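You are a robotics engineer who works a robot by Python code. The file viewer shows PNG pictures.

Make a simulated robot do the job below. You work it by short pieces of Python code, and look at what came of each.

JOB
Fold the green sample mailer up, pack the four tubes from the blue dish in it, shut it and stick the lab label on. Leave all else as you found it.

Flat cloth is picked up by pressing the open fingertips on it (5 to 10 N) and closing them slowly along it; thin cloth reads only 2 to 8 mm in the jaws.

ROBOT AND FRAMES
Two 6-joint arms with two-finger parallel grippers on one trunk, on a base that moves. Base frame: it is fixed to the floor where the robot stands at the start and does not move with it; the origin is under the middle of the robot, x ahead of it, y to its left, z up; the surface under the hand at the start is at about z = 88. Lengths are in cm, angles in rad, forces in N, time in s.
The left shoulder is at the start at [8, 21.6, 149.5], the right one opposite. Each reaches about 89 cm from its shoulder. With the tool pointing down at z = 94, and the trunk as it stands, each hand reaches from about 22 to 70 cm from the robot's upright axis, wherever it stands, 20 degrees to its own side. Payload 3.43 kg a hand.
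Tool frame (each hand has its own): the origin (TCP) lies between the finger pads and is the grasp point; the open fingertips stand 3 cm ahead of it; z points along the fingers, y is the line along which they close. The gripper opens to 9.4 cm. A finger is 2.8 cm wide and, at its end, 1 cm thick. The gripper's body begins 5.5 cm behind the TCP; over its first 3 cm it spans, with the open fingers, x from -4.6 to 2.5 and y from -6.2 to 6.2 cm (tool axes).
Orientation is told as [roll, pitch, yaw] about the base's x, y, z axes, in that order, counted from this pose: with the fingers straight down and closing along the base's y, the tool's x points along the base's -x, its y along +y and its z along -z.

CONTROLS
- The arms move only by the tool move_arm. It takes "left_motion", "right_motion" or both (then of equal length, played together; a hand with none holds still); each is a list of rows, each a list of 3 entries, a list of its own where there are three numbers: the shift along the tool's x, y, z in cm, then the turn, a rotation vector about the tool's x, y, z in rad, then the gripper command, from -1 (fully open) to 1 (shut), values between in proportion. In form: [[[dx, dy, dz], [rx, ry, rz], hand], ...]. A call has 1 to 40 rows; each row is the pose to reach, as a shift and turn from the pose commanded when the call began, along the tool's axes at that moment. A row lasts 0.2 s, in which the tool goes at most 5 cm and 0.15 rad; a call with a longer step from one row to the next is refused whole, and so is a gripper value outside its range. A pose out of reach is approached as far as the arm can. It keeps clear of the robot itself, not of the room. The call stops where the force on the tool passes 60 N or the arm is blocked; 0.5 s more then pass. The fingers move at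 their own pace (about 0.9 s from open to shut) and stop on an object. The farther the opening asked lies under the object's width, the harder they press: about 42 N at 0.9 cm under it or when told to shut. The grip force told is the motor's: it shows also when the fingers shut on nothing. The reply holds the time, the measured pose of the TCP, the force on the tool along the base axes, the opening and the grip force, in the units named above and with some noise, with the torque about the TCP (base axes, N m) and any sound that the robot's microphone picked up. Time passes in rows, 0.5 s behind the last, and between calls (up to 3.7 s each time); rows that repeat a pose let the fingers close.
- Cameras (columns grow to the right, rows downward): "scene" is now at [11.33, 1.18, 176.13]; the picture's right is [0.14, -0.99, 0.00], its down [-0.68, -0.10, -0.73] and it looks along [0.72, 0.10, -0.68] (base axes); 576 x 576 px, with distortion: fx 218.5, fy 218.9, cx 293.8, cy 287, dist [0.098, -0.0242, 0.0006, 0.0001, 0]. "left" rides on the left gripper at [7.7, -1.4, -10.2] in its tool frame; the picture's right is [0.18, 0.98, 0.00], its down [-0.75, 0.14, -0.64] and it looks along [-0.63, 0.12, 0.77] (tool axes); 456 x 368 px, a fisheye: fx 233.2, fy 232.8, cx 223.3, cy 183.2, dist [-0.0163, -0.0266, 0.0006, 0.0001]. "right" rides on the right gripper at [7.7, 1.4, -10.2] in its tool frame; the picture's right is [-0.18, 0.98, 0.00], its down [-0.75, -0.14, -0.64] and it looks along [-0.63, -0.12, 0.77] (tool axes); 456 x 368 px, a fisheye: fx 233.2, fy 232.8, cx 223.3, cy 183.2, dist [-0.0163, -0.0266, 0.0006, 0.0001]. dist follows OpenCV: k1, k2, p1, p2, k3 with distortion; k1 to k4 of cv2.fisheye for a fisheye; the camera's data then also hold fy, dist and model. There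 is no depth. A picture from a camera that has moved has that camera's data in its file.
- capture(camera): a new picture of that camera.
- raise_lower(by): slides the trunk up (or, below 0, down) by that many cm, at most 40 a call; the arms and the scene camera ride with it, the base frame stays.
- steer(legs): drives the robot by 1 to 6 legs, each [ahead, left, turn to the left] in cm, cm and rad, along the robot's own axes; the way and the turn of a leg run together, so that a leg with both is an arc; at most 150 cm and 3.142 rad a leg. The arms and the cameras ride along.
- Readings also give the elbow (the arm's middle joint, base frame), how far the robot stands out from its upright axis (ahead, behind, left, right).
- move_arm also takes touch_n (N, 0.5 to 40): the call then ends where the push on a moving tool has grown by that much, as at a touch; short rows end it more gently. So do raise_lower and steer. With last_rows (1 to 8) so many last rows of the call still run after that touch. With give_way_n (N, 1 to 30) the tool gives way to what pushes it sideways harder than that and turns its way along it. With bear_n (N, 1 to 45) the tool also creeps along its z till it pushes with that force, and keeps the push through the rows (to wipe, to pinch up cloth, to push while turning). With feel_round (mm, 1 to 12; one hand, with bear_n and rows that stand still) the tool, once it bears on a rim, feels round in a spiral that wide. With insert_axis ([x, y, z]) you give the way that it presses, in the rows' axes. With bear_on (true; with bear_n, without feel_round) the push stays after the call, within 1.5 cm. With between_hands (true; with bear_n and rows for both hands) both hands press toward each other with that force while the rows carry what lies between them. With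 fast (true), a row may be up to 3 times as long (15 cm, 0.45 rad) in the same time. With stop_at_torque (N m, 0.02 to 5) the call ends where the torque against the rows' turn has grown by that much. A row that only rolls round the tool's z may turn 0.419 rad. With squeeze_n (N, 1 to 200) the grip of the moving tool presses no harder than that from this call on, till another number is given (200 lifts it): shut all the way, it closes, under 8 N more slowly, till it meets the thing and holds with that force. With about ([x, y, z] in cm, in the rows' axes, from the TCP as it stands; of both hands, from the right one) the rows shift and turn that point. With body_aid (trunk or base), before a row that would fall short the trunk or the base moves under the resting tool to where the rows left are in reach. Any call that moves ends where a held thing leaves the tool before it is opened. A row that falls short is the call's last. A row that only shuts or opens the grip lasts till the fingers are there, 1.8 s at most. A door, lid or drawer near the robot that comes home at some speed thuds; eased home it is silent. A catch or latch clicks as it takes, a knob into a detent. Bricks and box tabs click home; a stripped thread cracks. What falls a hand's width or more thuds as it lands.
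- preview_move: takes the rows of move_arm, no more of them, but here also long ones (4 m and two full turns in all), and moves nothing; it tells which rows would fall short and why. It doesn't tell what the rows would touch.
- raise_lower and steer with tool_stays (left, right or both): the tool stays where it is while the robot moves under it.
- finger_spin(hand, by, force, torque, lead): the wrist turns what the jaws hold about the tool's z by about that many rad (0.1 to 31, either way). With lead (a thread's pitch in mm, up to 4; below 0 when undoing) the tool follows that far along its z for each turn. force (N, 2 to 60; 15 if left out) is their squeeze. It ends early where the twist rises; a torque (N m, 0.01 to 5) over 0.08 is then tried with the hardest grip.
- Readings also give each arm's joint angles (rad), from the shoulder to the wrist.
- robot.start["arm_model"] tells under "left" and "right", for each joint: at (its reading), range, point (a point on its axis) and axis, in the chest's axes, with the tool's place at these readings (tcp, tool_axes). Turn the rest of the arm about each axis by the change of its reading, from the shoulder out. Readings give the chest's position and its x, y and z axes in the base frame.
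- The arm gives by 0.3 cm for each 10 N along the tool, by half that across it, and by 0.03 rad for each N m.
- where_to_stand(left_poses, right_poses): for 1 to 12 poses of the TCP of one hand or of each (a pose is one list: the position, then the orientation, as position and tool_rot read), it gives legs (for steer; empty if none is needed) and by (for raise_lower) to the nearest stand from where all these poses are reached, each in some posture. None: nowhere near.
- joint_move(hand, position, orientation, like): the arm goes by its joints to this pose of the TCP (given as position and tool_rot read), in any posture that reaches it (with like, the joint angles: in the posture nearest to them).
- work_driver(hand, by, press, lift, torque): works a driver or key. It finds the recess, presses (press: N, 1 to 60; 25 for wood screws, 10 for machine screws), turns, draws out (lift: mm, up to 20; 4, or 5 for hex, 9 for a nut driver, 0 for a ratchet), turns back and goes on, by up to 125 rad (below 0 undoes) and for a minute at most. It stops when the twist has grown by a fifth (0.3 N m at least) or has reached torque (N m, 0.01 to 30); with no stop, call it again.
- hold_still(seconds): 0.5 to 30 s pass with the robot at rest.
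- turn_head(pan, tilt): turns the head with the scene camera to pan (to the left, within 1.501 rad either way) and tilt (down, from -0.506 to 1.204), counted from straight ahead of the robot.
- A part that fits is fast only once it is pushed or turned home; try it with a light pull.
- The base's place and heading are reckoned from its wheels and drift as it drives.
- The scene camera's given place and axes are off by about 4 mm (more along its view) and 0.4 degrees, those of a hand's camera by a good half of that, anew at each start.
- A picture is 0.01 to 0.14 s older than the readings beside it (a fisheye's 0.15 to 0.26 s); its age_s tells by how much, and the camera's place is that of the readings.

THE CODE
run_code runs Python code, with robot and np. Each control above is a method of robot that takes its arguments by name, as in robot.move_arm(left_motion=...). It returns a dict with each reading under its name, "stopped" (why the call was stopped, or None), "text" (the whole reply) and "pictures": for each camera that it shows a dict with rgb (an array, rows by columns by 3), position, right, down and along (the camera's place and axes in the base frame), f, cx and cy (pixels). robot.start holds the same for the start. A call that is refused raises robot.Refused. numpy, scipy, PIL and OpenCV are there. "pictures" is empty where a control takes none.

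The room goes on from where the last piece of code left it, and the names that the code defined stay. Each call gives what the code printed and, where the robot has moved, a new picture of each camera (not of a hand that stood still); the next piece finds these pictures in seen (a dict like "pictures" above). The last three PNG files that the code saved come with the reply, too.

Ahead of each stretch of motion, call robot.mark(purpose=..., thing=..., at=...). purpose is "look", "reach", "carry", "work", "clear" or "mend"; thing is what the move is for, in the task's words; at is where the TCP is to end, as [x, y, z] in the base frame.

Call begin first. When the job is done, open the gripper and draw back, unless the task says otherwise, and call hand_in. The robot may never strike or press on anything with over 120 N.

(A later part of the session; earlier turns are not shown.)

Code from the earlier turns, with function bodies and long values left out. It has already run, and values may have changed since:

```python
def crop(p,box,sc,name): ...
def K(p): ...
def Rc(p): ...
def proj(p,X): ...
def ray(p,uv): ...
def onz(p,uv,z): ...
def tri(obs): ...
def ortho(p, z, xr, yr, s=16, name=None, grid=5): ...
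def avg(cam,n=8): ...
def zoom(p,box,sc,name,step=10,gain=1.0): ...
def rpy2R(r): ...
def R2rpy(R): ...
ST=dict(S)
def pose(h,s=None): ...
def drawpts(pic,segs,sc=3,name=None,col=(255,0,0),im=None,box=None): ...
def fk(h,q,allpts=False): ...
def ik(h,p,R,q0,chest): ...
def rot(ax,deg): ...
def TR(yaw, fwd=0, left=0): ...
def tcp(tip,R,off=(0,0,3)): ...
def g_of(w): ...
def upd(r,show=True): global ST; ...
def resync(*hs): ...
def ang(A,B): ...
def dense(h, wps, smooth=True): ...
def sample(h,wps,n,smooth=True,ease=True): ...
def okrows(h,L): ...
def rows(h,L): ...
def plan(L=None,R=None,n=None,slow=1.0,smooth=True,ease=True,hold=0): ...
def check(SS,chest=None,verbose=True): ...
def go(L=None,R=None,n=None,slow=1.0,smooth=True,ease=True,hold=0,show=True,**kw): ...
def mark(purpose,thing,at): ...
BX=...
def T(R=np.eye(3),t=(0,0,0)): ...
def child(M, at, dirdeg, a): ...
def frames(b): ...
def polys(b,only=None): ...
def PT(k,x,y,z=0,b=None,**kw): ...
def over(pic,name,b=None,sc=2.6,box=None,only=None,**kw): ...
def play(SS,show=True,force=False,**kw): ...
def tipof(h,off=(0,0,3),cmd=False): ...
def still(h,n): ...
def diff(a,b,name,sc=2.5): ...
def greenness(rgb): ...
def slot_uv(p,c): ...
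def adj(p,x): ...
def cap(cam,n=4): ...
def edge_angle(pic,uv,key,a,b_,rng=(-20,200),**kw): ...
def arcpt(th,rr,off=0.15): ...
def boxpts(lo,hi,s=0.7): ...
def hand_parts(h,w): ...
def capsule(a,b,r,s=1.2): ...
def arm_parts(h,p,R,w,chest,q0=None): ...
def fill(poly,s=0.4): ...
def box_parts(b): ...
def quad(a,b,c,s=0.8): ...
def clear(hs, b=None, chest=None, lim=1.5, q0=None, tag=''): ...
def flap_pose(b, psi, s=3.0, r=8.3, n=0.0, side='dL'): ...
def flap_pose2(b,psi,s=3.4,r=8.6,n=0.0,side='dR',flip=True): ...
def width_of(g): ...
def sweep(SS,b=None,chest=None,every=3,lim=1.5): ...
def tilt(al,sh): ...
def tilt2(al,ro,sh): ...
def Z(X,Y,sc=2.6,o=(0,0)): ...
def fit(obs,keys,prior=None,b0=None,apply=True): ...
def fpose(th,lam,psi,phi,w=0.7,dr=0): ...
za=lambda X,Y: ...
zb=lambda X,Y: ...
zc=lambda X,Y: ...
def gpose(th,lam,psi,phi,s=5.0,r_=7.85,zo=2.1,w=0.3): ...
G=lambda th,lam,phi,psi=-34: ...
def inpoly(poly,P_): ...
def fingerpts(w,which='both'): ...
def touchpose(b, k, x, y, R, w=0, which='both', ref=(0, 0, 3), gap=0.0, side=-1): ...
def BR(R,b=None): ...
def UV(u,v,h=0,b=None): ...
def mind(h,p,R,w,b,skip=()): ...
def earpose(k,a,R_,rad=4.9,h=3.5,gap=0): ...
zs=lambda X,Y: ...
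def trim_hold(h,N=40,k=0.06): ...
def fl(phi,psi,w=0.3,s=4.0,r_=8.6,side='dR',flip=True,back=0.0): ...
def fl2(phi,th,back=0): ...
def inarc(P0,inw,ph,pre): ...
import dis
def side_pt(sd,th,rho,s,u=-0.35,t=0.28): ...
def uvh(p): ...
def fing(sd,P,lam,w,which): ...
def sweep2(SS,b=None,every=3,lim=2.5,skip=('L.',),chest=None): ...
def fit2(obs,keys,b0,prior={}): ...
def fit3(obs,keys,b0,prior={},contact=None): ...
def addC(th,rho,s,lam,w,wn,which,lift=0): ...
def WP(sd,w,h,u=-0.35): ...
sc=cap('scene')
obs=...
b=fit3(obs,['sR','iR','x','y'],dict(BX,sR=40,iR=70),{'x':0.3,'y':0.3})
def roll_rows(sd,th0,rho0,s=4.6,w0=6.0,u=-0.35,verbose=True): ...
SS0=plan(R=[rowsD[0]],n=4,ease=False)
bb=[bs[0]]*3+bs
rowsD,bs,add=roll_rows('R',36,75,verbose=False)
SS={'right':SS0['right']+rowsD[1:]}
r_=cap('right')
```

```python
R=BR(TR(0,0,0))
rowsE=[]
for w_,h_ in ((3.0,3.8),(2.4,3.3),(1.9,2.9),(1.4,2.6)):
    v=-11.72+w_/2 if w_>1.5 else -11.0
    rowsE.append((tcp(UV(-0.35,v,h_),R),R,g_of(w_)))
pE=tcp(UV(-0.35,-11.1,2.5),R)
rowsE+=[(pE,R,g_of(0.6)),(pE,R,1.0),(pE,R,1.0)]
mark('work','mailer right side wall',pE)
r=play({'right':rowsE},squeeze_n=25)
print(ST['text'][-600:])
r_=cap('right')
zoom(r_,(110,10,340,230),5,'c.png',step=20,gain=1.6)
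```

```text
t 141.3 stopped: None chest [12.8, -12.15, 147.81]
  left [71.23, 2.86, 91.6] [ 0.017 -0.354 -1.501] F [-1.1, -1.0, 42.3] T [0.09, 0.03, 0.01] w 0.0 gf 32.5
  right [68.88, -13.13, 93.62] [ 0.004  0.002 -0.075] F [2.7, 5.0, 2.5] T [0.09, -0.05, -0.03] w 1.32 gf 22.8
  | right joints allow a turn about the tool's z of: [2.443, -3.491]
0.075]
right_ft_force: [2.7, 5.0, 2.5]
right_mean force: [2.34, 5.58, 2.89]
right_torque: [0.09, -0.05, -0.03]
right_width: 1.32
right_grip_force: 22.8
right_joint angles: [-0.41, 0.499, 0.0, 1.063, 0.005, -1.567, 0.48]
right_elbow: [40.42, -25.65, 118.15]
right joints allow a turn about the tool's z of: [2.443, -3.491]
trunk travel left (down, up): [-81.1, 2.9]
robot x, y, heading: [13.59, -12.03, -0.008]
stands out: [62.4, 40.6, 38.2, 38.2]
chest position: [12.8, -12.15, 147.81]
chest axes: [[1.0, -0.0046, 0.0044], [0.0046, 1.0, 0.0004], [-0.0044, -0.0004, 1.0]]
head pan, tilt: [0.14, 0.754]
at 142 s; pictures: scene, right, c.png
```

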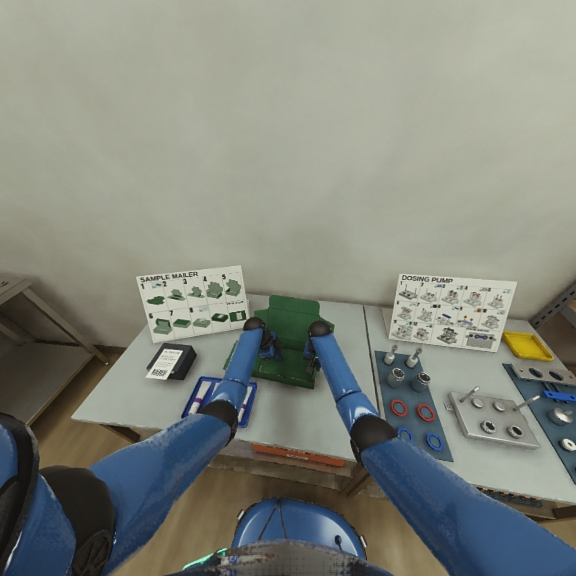

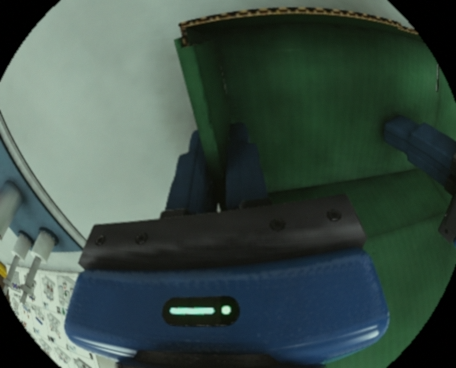

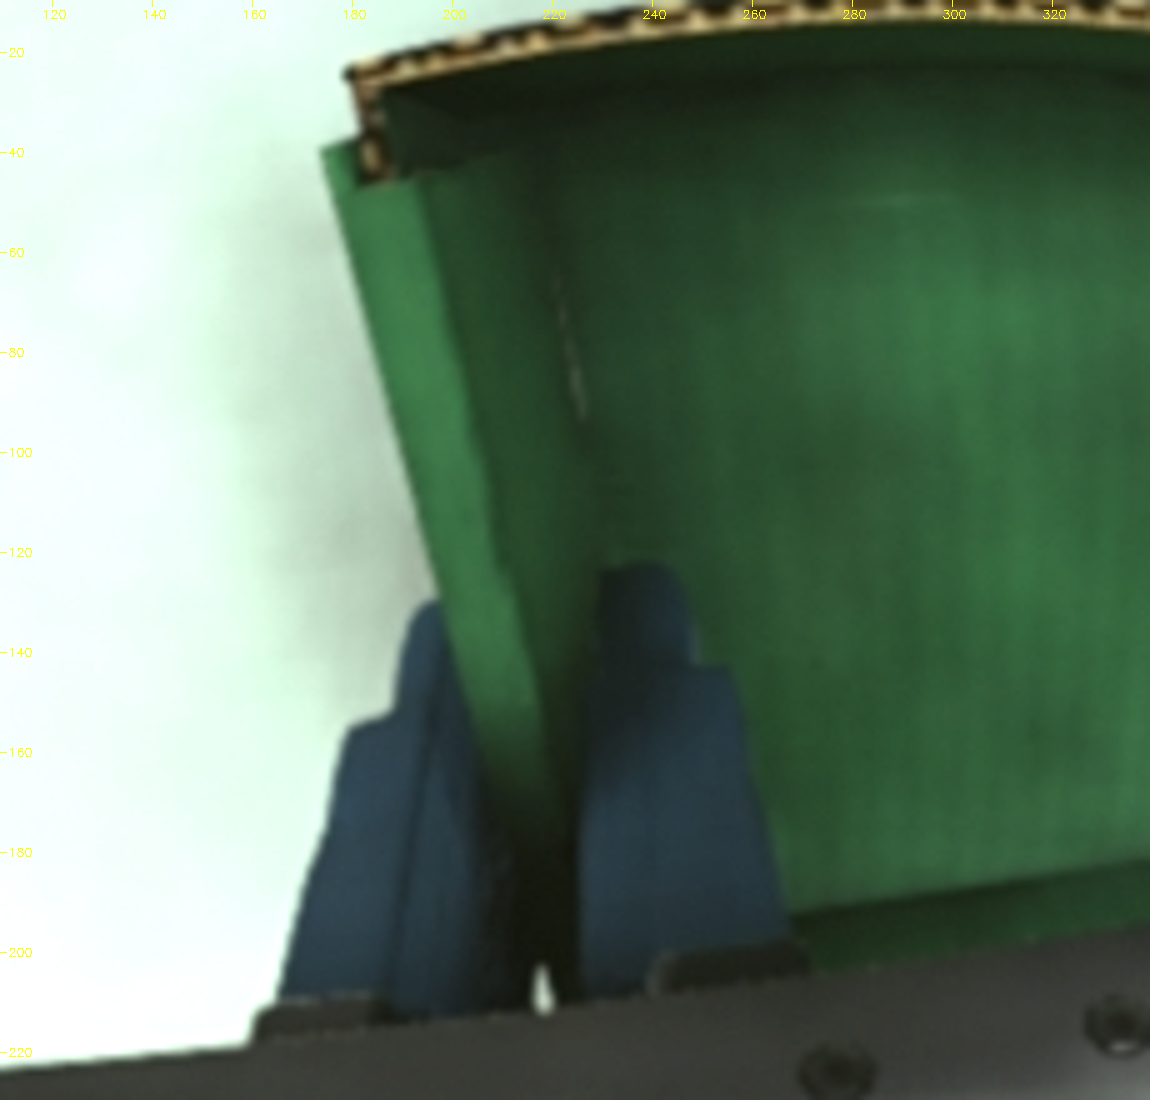

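```python
print(ST['text'][:700])
zoom(r_,(165,15,265,135),9,'a.png',step=10,gain=2.6)
sc=cap('scene'); zoom(sc,(270,320,360,410),10,'b.png',step=10,gain=1.8)
over(r_,'c.png',dict(BX,sR=90,iR=180,front=84),sc=2.4,only=['base','sR','iR','front','back'])
print(uvh(onz(r_,(222,70),88.3)),uvh(onz(r_,(226,92),88.3)))
```

```text
clock: 141.3
left_position: [71.23, 2.86, 91.6]
left_tool_rot: [0.017, -0.354, -1.501]
left_ft_force: [-1.1, -1.0, 42.3]
left_mean force: [-1.26, -0.36, 43.07]
left_still pressing with: 40
left_torque: [0.09, 0.03, 0.01]
left_width: 0.0
left_grip_force: 32.5
left_joint angles: [0.017, 0.408, 0.0, 1.103, 0.354, -1.48, -1.538]
left_elbow: [39.48, 9.8, 116.13]
right_position: [68.88, -13.13, 93.62]
right_tool_rot: [0.004, 0.002, -0.075]
right_ft_force: [2.7, 5.0, 2.5]
right_mean force: [2.34, 5.58, 2.89]
right_torque: [0.09, -0.05, -0.03]
right_width: 1.32
right_grip_force: 22.8
right_joint angles: [-0.41, 0.499, 0.0, 1.063, 0.005, -1.567, 0.48]
right_elbow: [40.42, -25.65, 118.15]
right joints
Traceback (most recent call last):
  File "code92", line 5, in <module>
    print(uvh(onz(r_,(222,70),88.3)),uvh(onz(r_,(226,92),88.3)))
          ~~~^^^^^^^^^^^^^^^^^^^^^^^
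  File "code78", line 6, in uvh
    F=frames(BX)['base']; return np.round((np.linalg.inv(F)@np.r_[p,1])[:3],2)
                                                            ~~~~~^^^^^
ValueError: all the input arrays must have same number of dimensions, but the array at index 0 has 2 dimension(s) and the array at index 1 has 1 dimension(s)
at 142 s; pictures: a.png, b.png, c.png
```

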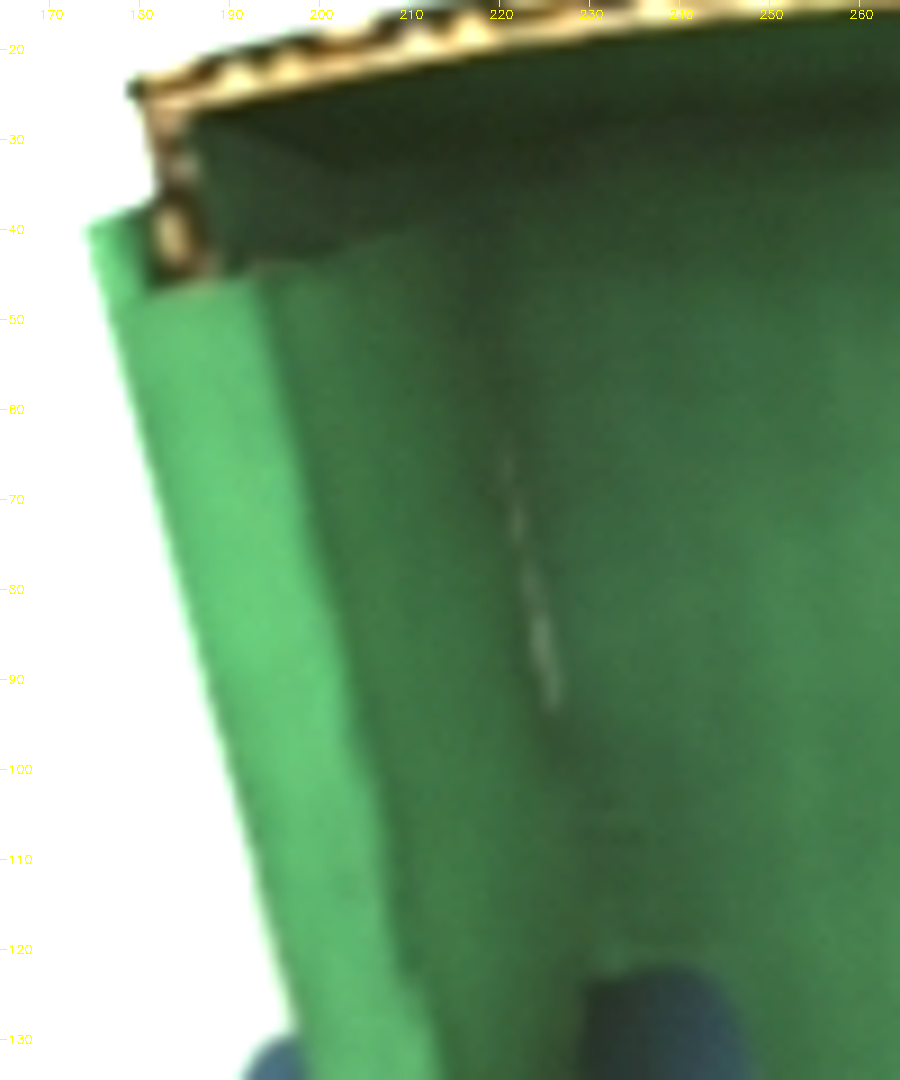

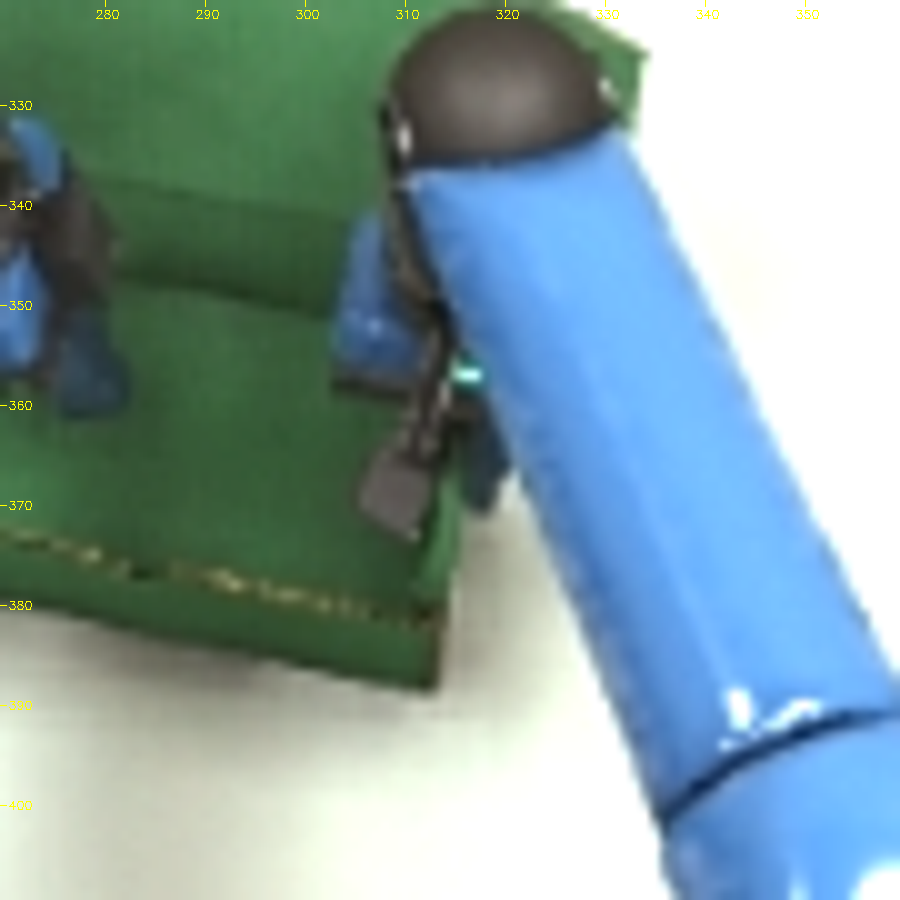

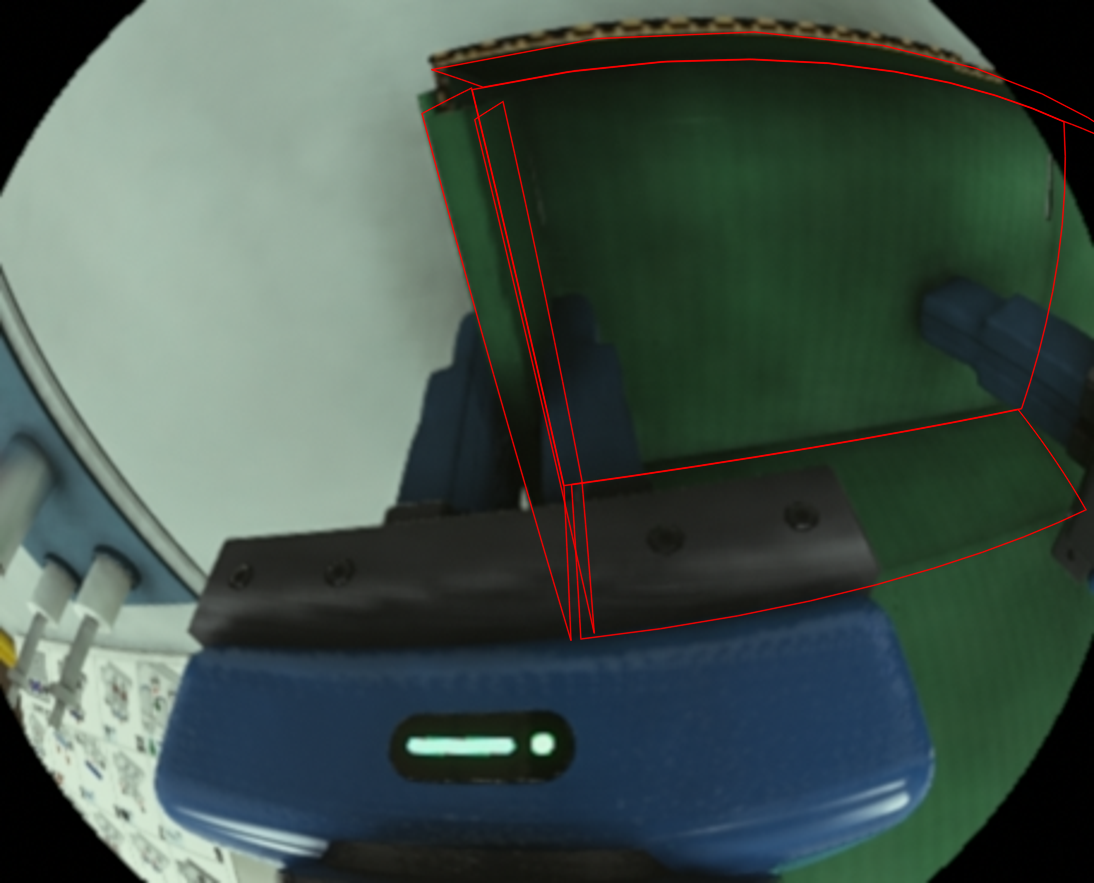

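```python
pE2=tcp(UV(-0.35,-11.2,2.5),R)
mark('work','mailer right side wall',pE2)
r=play({'right':[(pE2,R,1.0)]*3},squeeze_n=200)
r_=cap('right')
zoom(r_,(165,15,265,135),9,'a.png',step=10,gain=2.6)
```

```text
t 142.3 stopped: None chest [12.85, -12.14, 147.81]
  left [71.24, 2.86, 91.6] [ 0.015 -0.354 -1.501] F [-2.1, -0.8, 43.9] T [0.07, 0.08, 0.01] w 0.0 gf 33.2
  right [68.87, -13.16, 93.59] [-0.002  0.001 -0.074] F [3.1, 5.9, 0.6] T [-0.02, 0.13, 0.01] w 1.26 gf 42.1
  | right joints allow a turn about the tool's z of: [2.443, -3.491]
at 142 s; pictures: scene, a.png
```

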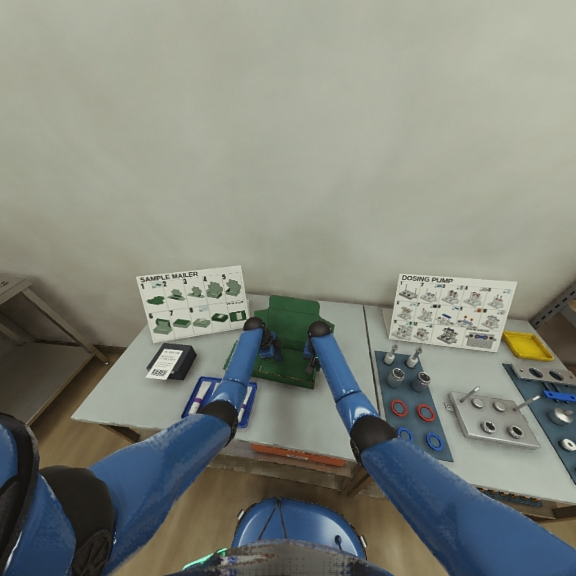

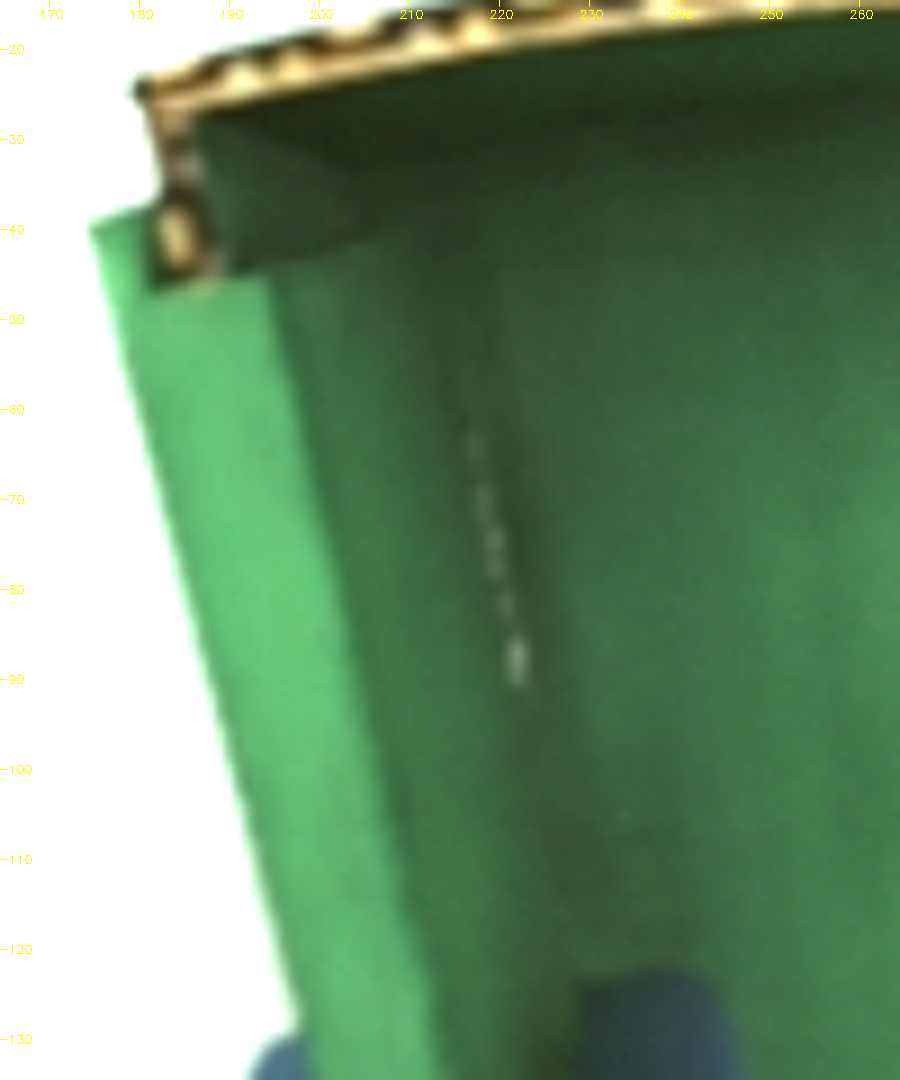

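```python
def uvh(p):
    F=frames(BX)['base']; return np.round((np.linalg.inv(F)@np.r_[np.ravel(p),1])[:3],2)
print('tcp',uvh(pose('right')[0]))
for uv in ((217.5,64),(222,89)): print('tab',uvh(onz(r_,uv,88.35)))
for uv in ((174.5,39.5),(197.5,128),(194,46),(212,130),(181,47)): print('top',uv,uvh(onz(r_,uv,88.28+7.1)))
for uv in ((181,24),(260,13)): print('front top',uvh(onz(r_,uv,88.28+6.8)))
zoom(r_,(380,20,456,130),8,'b.png',step=10,gain=2.2)
zoom(r_,(150,100,290,230),8,'c.png',step=10,gain=2.6)
ortho(r_,88.3,(58,80),(-18,12),s=36,name='a.png')
```

```text
tcp [ -0.14 -11.05   5.31]
tab [ -5.04 -10.46   0.07]
tab [ -3.23 -10.52   0.07]
top (174.5, 39.5) [ -7.55 -11.31   7.1 ]
top (197.5, 128) [ -3.85 -11.35   7.1 ]
top (194, 46) [ -7.13 -10.7    7.1 ]
top (212, 130) [ -3.65 -10.79   7.1 ]
top (181, 47) [ -7.21 -11.15   7.1 ]
front top [ -8.08 -11.     6.8 ]
front top [-7.98 -8.18  6.8 ]
at 142 s; pictures: b.png, c.png, a.png
```

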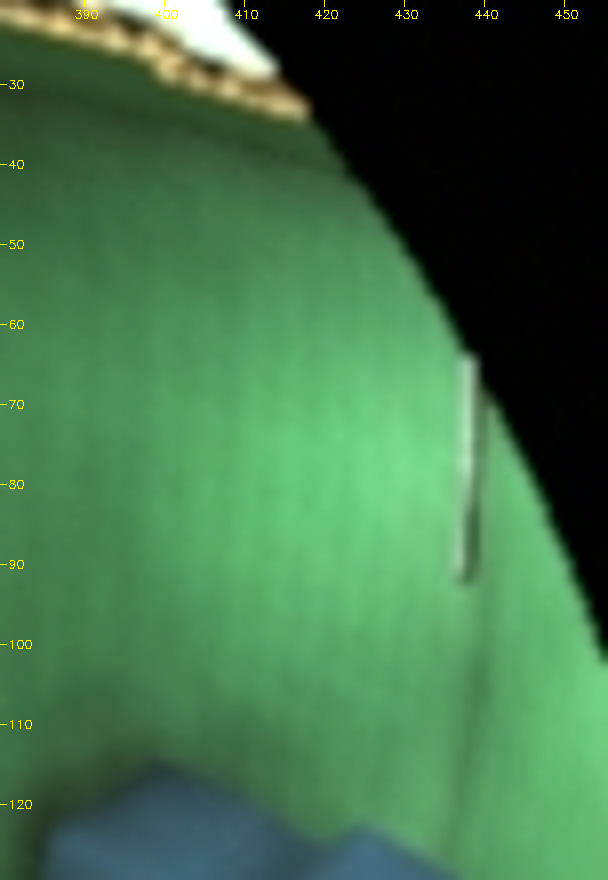

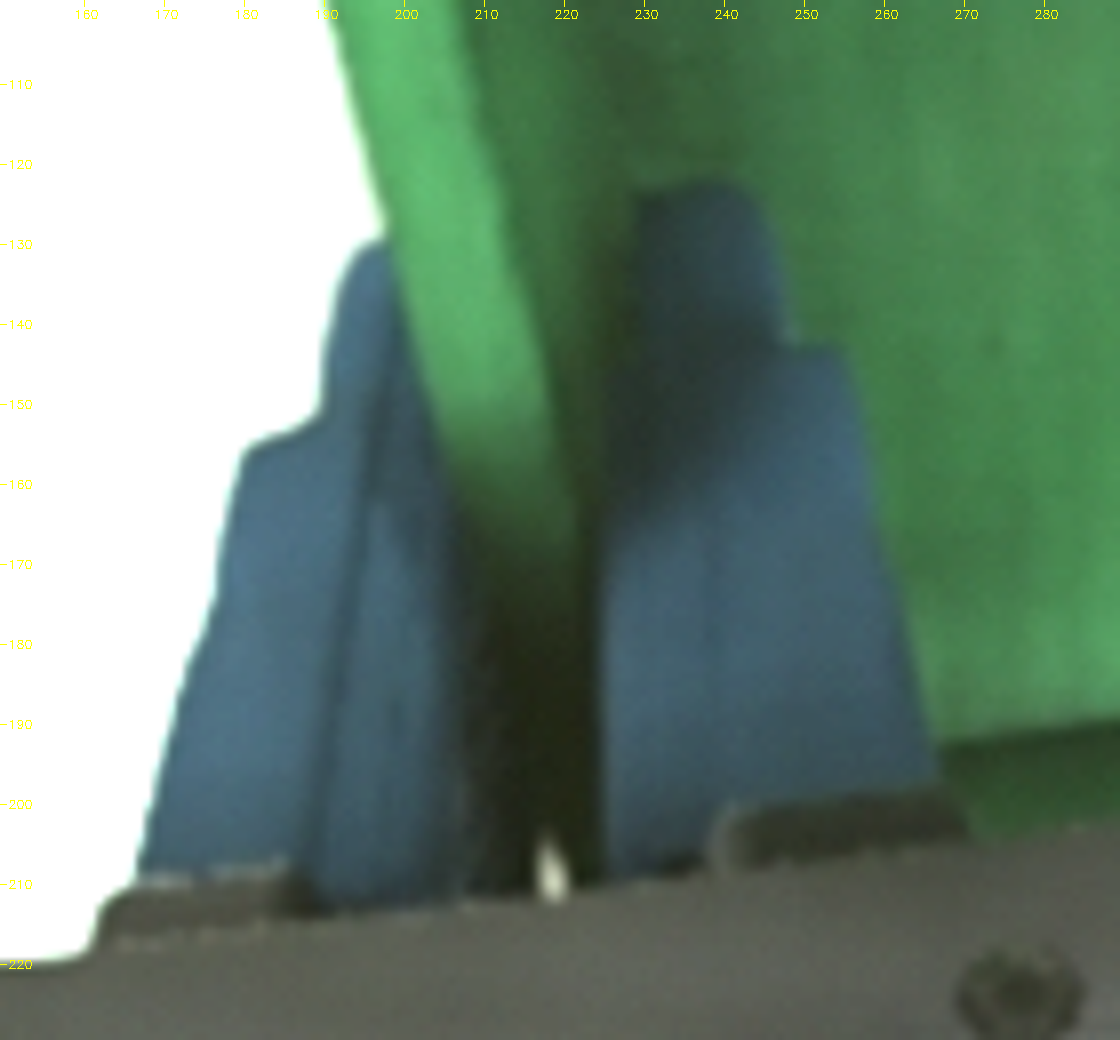

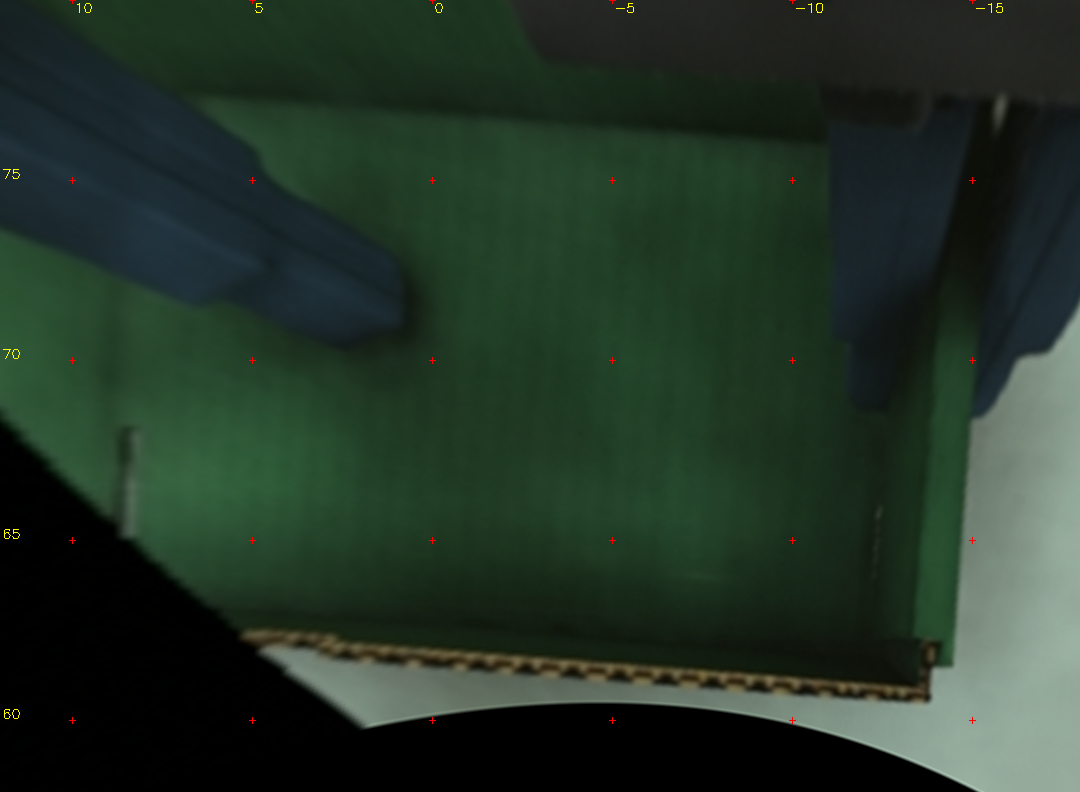

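```python
pE3=tcp(UV(-0.35,-10.75,2.5),R)
mark('work','mailer right side wall',pE3)
r=play({'right':[(pE2*0.5+pE3*0.5,R,g_of(2.0)),(pE3,R,g_of(2.8)),(pE3,R,g_of(2.8))]})
r_=cap('right')
zoom(r_,(165,15,265,135),9,'a.png',step=10,gain=2.6)
for uv in ((219,72),(222,89)): print('tab',uvh(onz(r_,uv,88.35)))
print(proj(r_,UV(-3.77,-10.5,0.07)))
```

```text
t 143.4 stopped: None chest [12.92, -12.15, 147.9]
  left [71.23, 2.85, 91.6] [ 0.02  -0.352 -1.503] F [-0.3, 0.8, 42.5] T [0.11, 0.05, 0.02] w 0.0 gf 32.9
  right [68.83, -12.77, 93.58] [-0.004  0.004 -0.074] F [-0.6, -0.4, 1.4] T [0.07, 0.04, -0.02] w 2.86 gf 0.4
  | right joints allow a turn about the tool's z of: [2.443, -3.491]
tab [ -4.62 -10.19   0.07]
tab [ -3.38 -10.23   0.07]
[217.0004341   83.46297157]
at 143 s; pictures: scene, right, a.png
```

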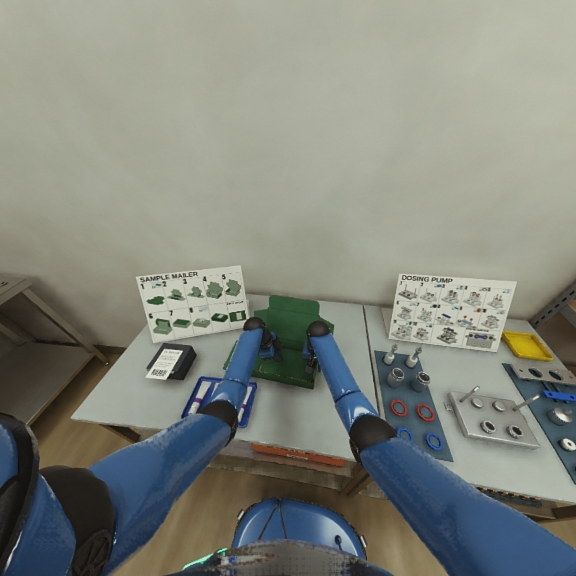

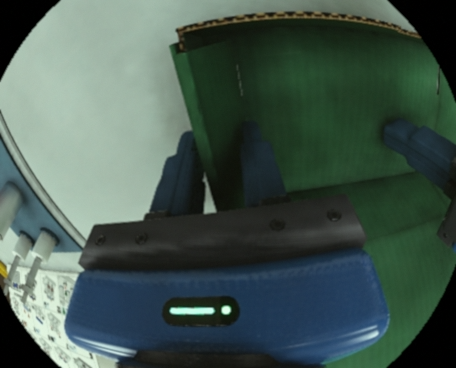

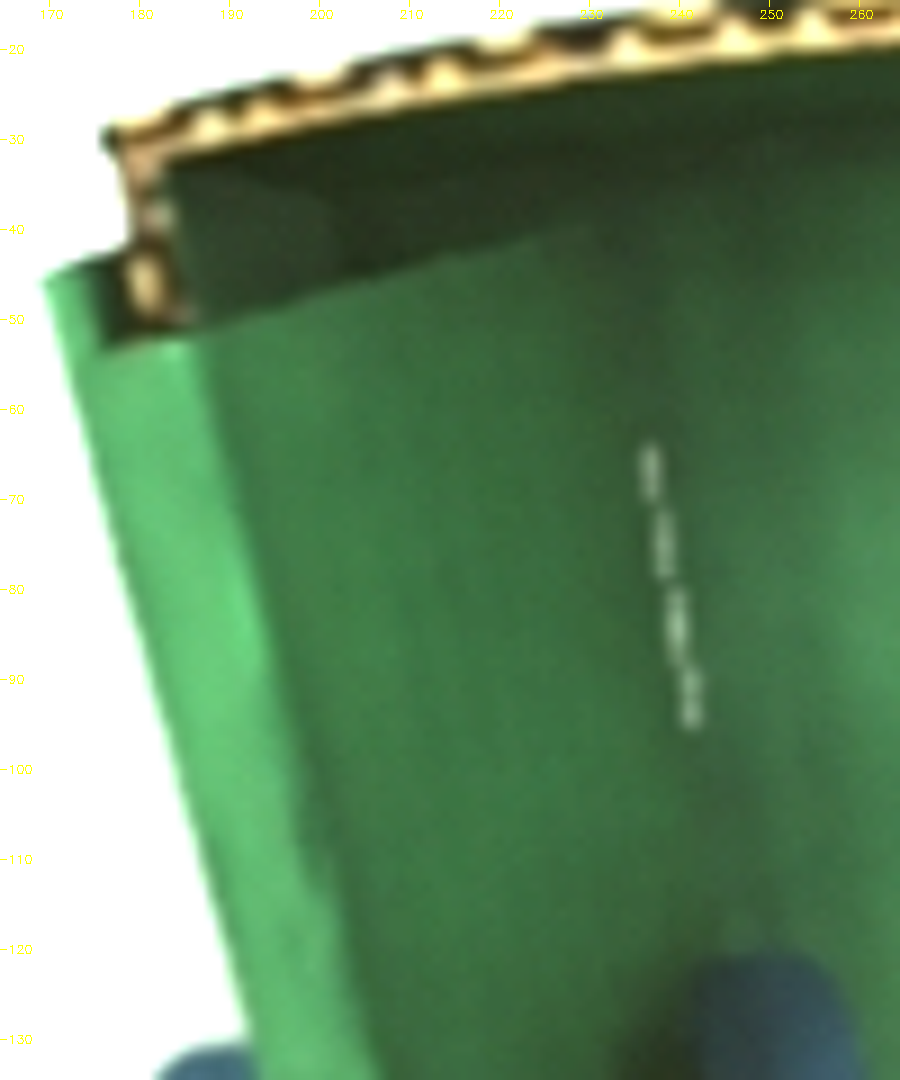

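```python
def lowpush(sd,vc,h,lam,w,u=-0.35):
    sg=1 if sd=='L' else -1
    p,R=fing(sd,UV(u,sg*vc,h),lam,w,'in'); return (p,R,g_of(w))
rowsF=[lowpush('R',9.55,1.9,-2,2.8),lowpush('R',9.85,1.3,-4,2.5),lowpush('R',10.15,0.85,-6,2.2),lowpush('R',10.4,0.8,-6,2.2),lowpush('R',10.6,0.8,-6,1.8),lowpush('R',10.75,0.8,-6,1.8),lowpush('R',10.9,0.8,-6,1.8),lowpush('R',11.0,0.8,-6,1.8)]
mark('work','mailer right side tabs',rowsF[-1][0])
r=play({'right':rowsF},touch_n=16)
print(uvh(tipof('right',(0,ST['right_width']/2,3))))
r_=cap('right')
zoom(r_,(165,15,265,135),9,'a.png',step=10,gain=2.6)
print(proj(r_,UV(-3.77,-10.5,0.07)))
```

```text
t 146.8 stopped: stopped in row 8 (right hand): the held thing left the tool; the commanded pose is now the measured one chest [12.91, -12.17, 147.92]
  left [71.24, 2.86, 91.6] [ 0.017 -0.356 -1.502] F [-2.0, -0.2, 42.7] T [0.11, 0.09, 0.0] w 0.0 gf 32.8
  right [68.81, -13.38, 91.74] [-0.097 -0.004 -0.071] F [-0.6, 7.9, -4.2] T [0.21, 0.02, 0.01] w 1.85 gf 3.9
  | right joints allow a turn about the tool's z of: [2.443, -3.491] | stopped in row 8 (right hand): the held thing left the tool; the commanded pose is now the measured one
[ -0.17 -10.64   0.38]
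[228.88602522  89.75738009]
at 147 s; pictures: scene, right, a.png
```

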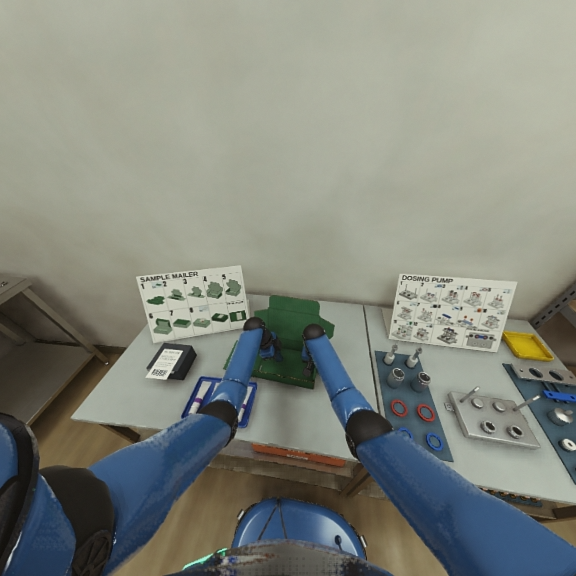

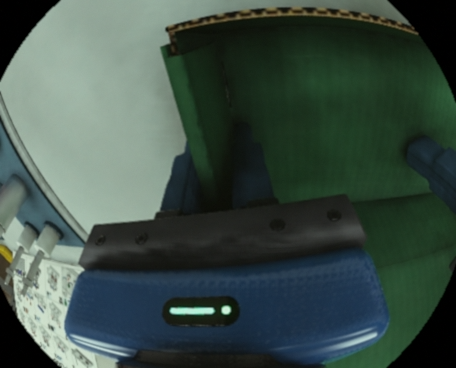

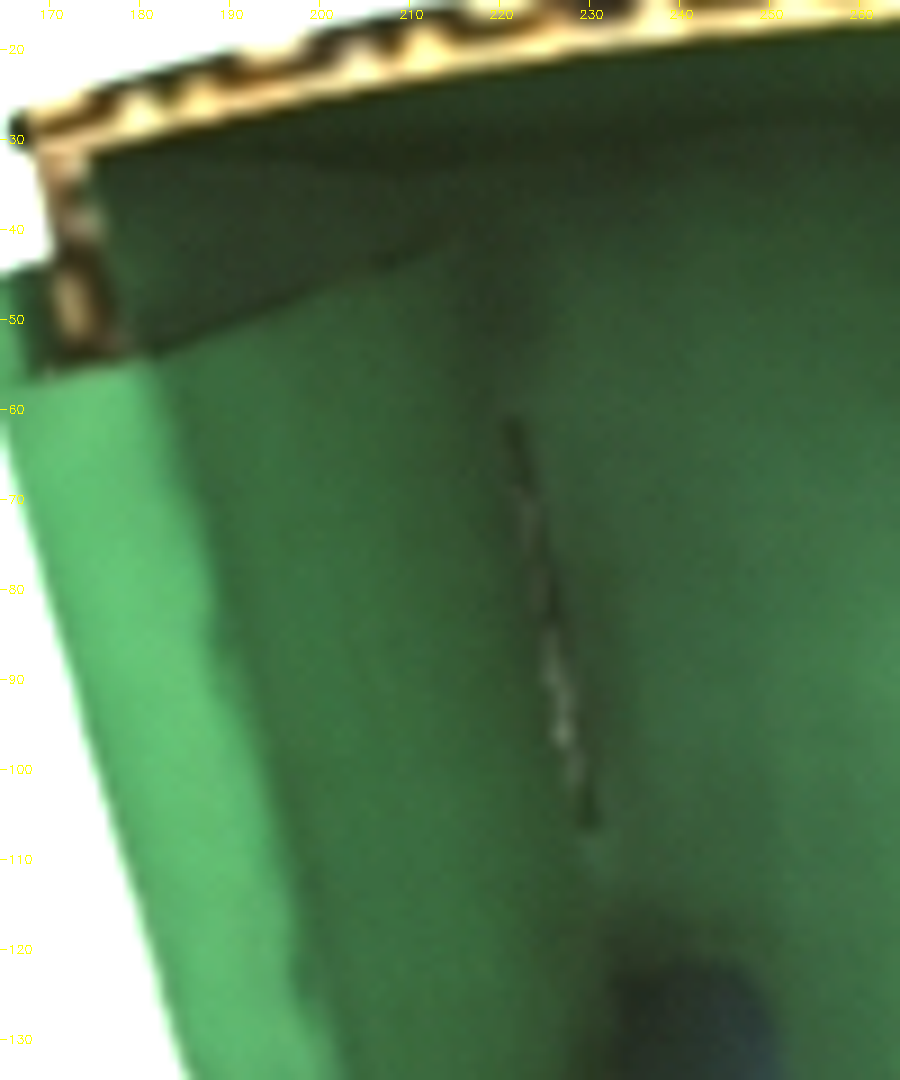

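```python
print(ST['text'])
for uv in ((221.5,61),(226,88),(230.3,107)): print('slot',uvh(onz(r_,uv,88.28)))
zoom(r_,(150,15,280,215),5.5,'a.png',step=10,gain=3.2)
dis.dis(upd)
```

```text
clock: 146.8
left_position: [71.24, 2.86, 91.6]
left_tool_rot: [0.017, -0.356, -1.502]
left_ft_force: [-2.0, -0.2, 42.7]
left_still pressing with: 40
left_torque: [0.11, 0.09, 0.0]
left_width: 0.0
left_grip_force: 32.8
left_joint angles: [0.017, 0.408, 0.0, 1.103, 0.356, -1.482, -1.538]
left_elbow: [39.48, 9.8, 116.13]
right_position: [68.81, -13.38, 91.74]
right_tool_rot: [-0.097, -0.004, -0.071]
right_ft_force: [-0.6, 7.9, -4.2]
right_torque: [0.21, 0.02, 0.01]
right_width: 1.85
right_grip_force: 3.9
right_joint angles: [-0.442, 0.536, 0.0, 0.941, -0.086, -1.525, 0.515]
right_elbow: [40.87, -24.55, 118.7]
right joints allow a turn about the tool's z of: [2.443, -3.491]
trunk travel left (down, up): [-81.1, 2.9]
robot x, y, heading: [13.59, -12.02, -0.008]
stands out: [62.4, 40.6, 38.2, 38.2]
chest position: [12.91, -12.17, 147.92]
chest axes: [[1.0, -0.0045, 0.0043], [0.0045, 1.0, 0.0005], [-0.0043, -0.0004, 1.0]]
head pan, tilt: [0.14, 0.754]
stopped in row 8 (right hand): the held thing left the tool; the commanded pose is now the measured one
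slot [ -5.69 -10.56   0.  ]
slot [ -3.97 -10.62   0.  ]
slot [ -2.69 -10.59   0.  ]
  --            MAKE_CELL                3 (l)

   6            RESUME                   0

   8            LOAD_FAST                0 (r)
                STORE_GLOBAL             0 (ST)

   9            LOAD_FAST                1 (show)
                TO_BOOL
                POP_JUMP_IF_FALSE      205 (to L9)

  10            LOAD_GLOBAL              3 (print + NULL)
                LOAD_CONST               1 ('t')
                LOAD_FAST                0 (r)
                LOAD_CONST               2 ('clock')
                BINARY_SUBSCR
                LOAD_CONST               3 ('stopped:')
                LOAD_FAST                0 (r)
                LOAD_CONST               4 ('stopped')
                BINARY_SUBSCR
                LOAD_CONST               5 ('chest')
                LOAD_FAST                0 (r)
                LOAD_CONST               6 ('chest position')
                BINARY_SUBSCR
                CALL                     6
                POP_TOP

  11            LOAD_CONST               7 (('left', 'right'))
                GET_ITER
        L1:     FOR_ITER                75 (to L2)
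                STORE_FAST               2 (h)

  12            LOAD_GLOBAL              3 (print + NULL)
                LOAD_CONST               8 (' ')
                LOAD_FAST_LOAD_FAST     32 (h, r)
                LOAD_FAST                2 (h)
                LOAD_CONST               9 ('_position')
                BINARY_OP                0 (+)
                BINARY_SUBSCR
                LOAD_GLOBAL              4 (np)
                LOAD_ATTR                7 (round + NULL|self)
                LOAD_FAST_LOAD_FAST      2 (r, h)
                LOAD_CONST              10 ('_tool_rot')
                BINARY_OP                0 (+)
                BINARY_SUBSCR
                LOAD_CONST              11 (3)
                CALL                     2
                LOAD_CONST              12 ('F')
                LOAD_FAST_LOAD_FAST      2 (r, h)
                LOAD_CONST              13 ('_ft_force')
                BINARY_OP                0 (+)
                BINARY_SUBSCR
                LOAD_CONST              14 ('T')
                LOAD_FAST_LOAD_FAST      2 (r, h)
                LOAD_CONST              15 ('_torque')
                BINARY_OP                0 (+)
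                BINARY_SUBSCR
                LOAD_CONST              16 ('w')
                LOAD_FAST_LOAD_FAST      2 (r, h)
                LOAD_CONST              17 ('_width')
                BINARY_OP                0 (+)
                BINARY_SUBSCR
                LOAD_CONST              18 ('gf')
                LOAD_FAST_LOAD_FAST      2 (r, h)
                LOAD_CONST              19 ('_grip_force')
                BINARY_OP                0 (+)
                BINARY_SUBSCR
                CALL                    12
                POP_TOP
                JUMP_BACKWARD           77 (to L1)

  11    L2:     END_FOR
                POP_TOP

  13            LOAD_FAST                0 (r)
                LOAD_CONST              20 ('text')
                BINARY_SUBSCR
                LOAD_ATTR                9 (split + NULL|self)
                LOAD_CONST              21 ('\n')
                CALL                     1
                GET_ITER
                LOAD_FAST_AND_CLEAR      3 (l)
                MAKE_CELL                3 (l)
                SWAP                     2
        L3:     BUILD_LIST               0
                SWAP                     2
                GET_ITER
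        L4:     FOR_ITER                33 (to L7)
                STORE_DEREF              3 (l)
                LOAD_GLOBAL             11 (any + NULL)
                LOAD_FAST                3 (l)
                BUILD_TUPLE              1
                LOAD_CONST              22 (<code object <genexpr> at 0x7fe6b959a9a0, file "code8", line 13>)
                MAKE_FUNCTION
                SET_FUNCTION_ATTRIBUTE   8 (closure)
                LOAD_CONST              23 (('clock', 'left_', 'right_', 'trunk travel', 'robot x', 'stands out', 'chest ', 'head pan'))
                GET_ITER
                CALL                     0
                CALL                     1
                TO_BOOL
        L5:     POP_JUMP_IF_FALSE        2 (to L6)
                JUMP_BACKWARD           31 (to L4)
        L6:     LOAD_DEREF               3 (l)
                LIST_APPEND              2
                JUMP_BACKWARD           35 (to L4)
        L7:     END_FOR
                POP_TOP
        L8:     STORE_FAST               4 (ex)
                STORE_FAST               3 (l)

  14            LOAD_FAST                4 (ex)
                TO_BOOL
                POP_JUMP_IF_FALSE       27 (to L9)
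                LOAD_GLOBAL              3 (print + NULL)
                LOAD_CONST              24 ('  |')
                LOAD_CONST              25 (' | ')
                LOAD_ATTR               13 (join + NULL|self)
                LOAD_FAST                4 (ex)
                CALL                     1
                CALL                     2
                POP_TOP

  15    L9:     LOAD_FAST                0 (r)
                RETURN_VALUE

  --   L10:     SWAP                     2
                POP_TOP

  13            SWAP                     2
                STORE_FAST               3 (l)
                RERAISE                  0
ExceptionTable:
  L3 to L5 -> L10 [2]
  L6 to L8 -> L10 [2]

Disassembly of <code object <genexpr> at 0x7fe6b959a9a0, file "code8", line 13>:
  --           COPY_FREE_VARS           1

  13           RETURN_GENERATOR
               POP_TOP
       L1:     RESUME                   0
               LOAD_FAST                0 (.0)
               GET_ITER
       L2:     FOR_ITER                22 (to L3)
               STORE_FAST               1 (k)
               LOAD_DEREF               2 (l)
               LOAD_ATTR                1 (startswith + NULL|self)
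               LOAD_FAST                1 (k)
               CALL                     1
               YIELD_VALUE              0
               RESUME                   5
               POP_TOP
               JUMP_BACKWARD           24 (to L2)
       L3:     END_FOR
               POP_TOP
               RETURN_CONST             0 (None)

  --   L4:     CALL_INTRINSIC_1         3 (INTRINSIC_STOPITERATION_ERROR)
               RERAISE                  1
ExceptionTable:
  L1 to L4 -> L4 [0] lasti
at 147 s; pictures: a.png
```

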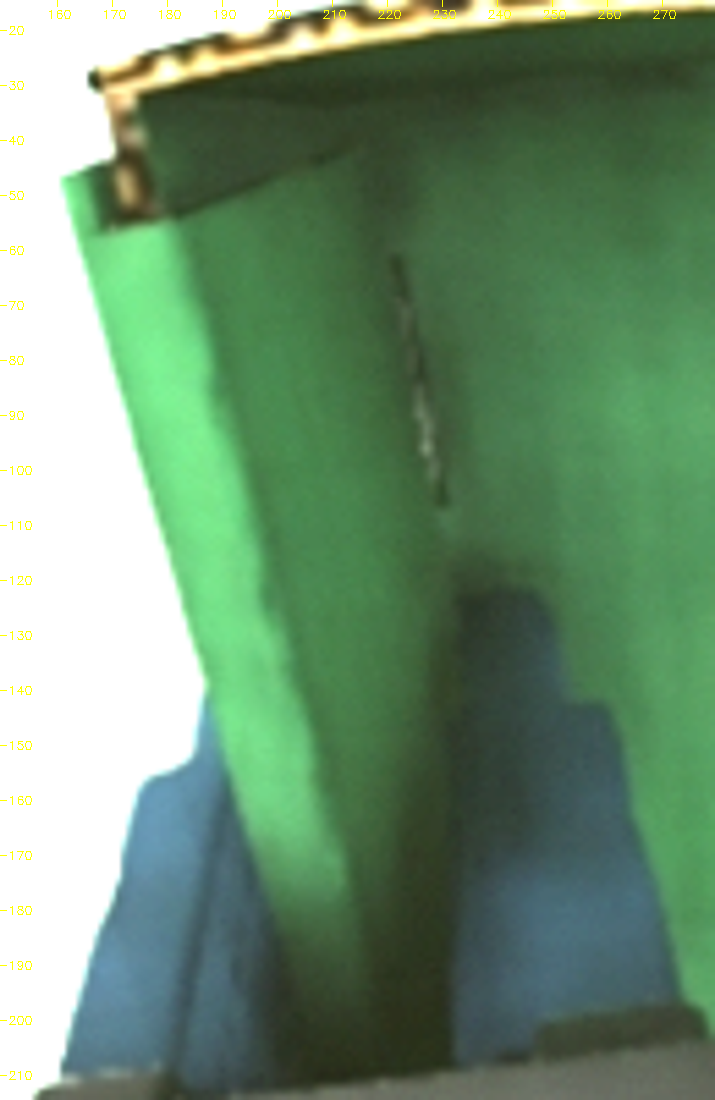

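```python
for uv in ((161,47),(187.5,140),(181,55),(202,128),(167,57),(173,40),(166,28),(260,11)): print('top',uv,uvh(onz(r_,uv,88.28+7.0)),uvh(onz(r_,uv,88.28+6.7)))
l_=cap('left'); sc=cap('scene')
over(sc,'b.png',dict(BX,sR=90,iR=180),sc=6,box=(215,270,400,410))
over(l_,'c.png',dict(BX,sR=90,iR=180),sc=2.4)
print(uvh(r_['position']))
```

```text
top (161, 47) [ -7.69 -11.19   7.  ] [ -7.68 -11.3    6.7 ]
top (187.5, 140) [ -4.5  -11.22   7.  ] [ -4.33 -11.33   6.7 ]
top (181, 55) [ -7.29 -10.68   7.  ] [ -7.26 -10.77   6.7 ]
top (202, 128) [ -4.86 -10.63   7.  ] [ -4.71 -10.71   6.7 ]
top (167, 57) [ -7.34 -11.09   7.  ] [ -7.31 -11.2    6.7 ]
top (173, 40) [ -7.8  -10.79   7.  ] [ -7.79 -10.89   6.7 ]
top (166, 28) [ -8.22 -10.9    7.  ] [ -8.23 -11.     6.7 ]
top (260, 11) [-8.19 -8.33  7.  ] [-8.2  -8.32  6.7 ]
[-7.99 -8.71 13.5 ]
at 147 s; pictures: b.png, c.png
```

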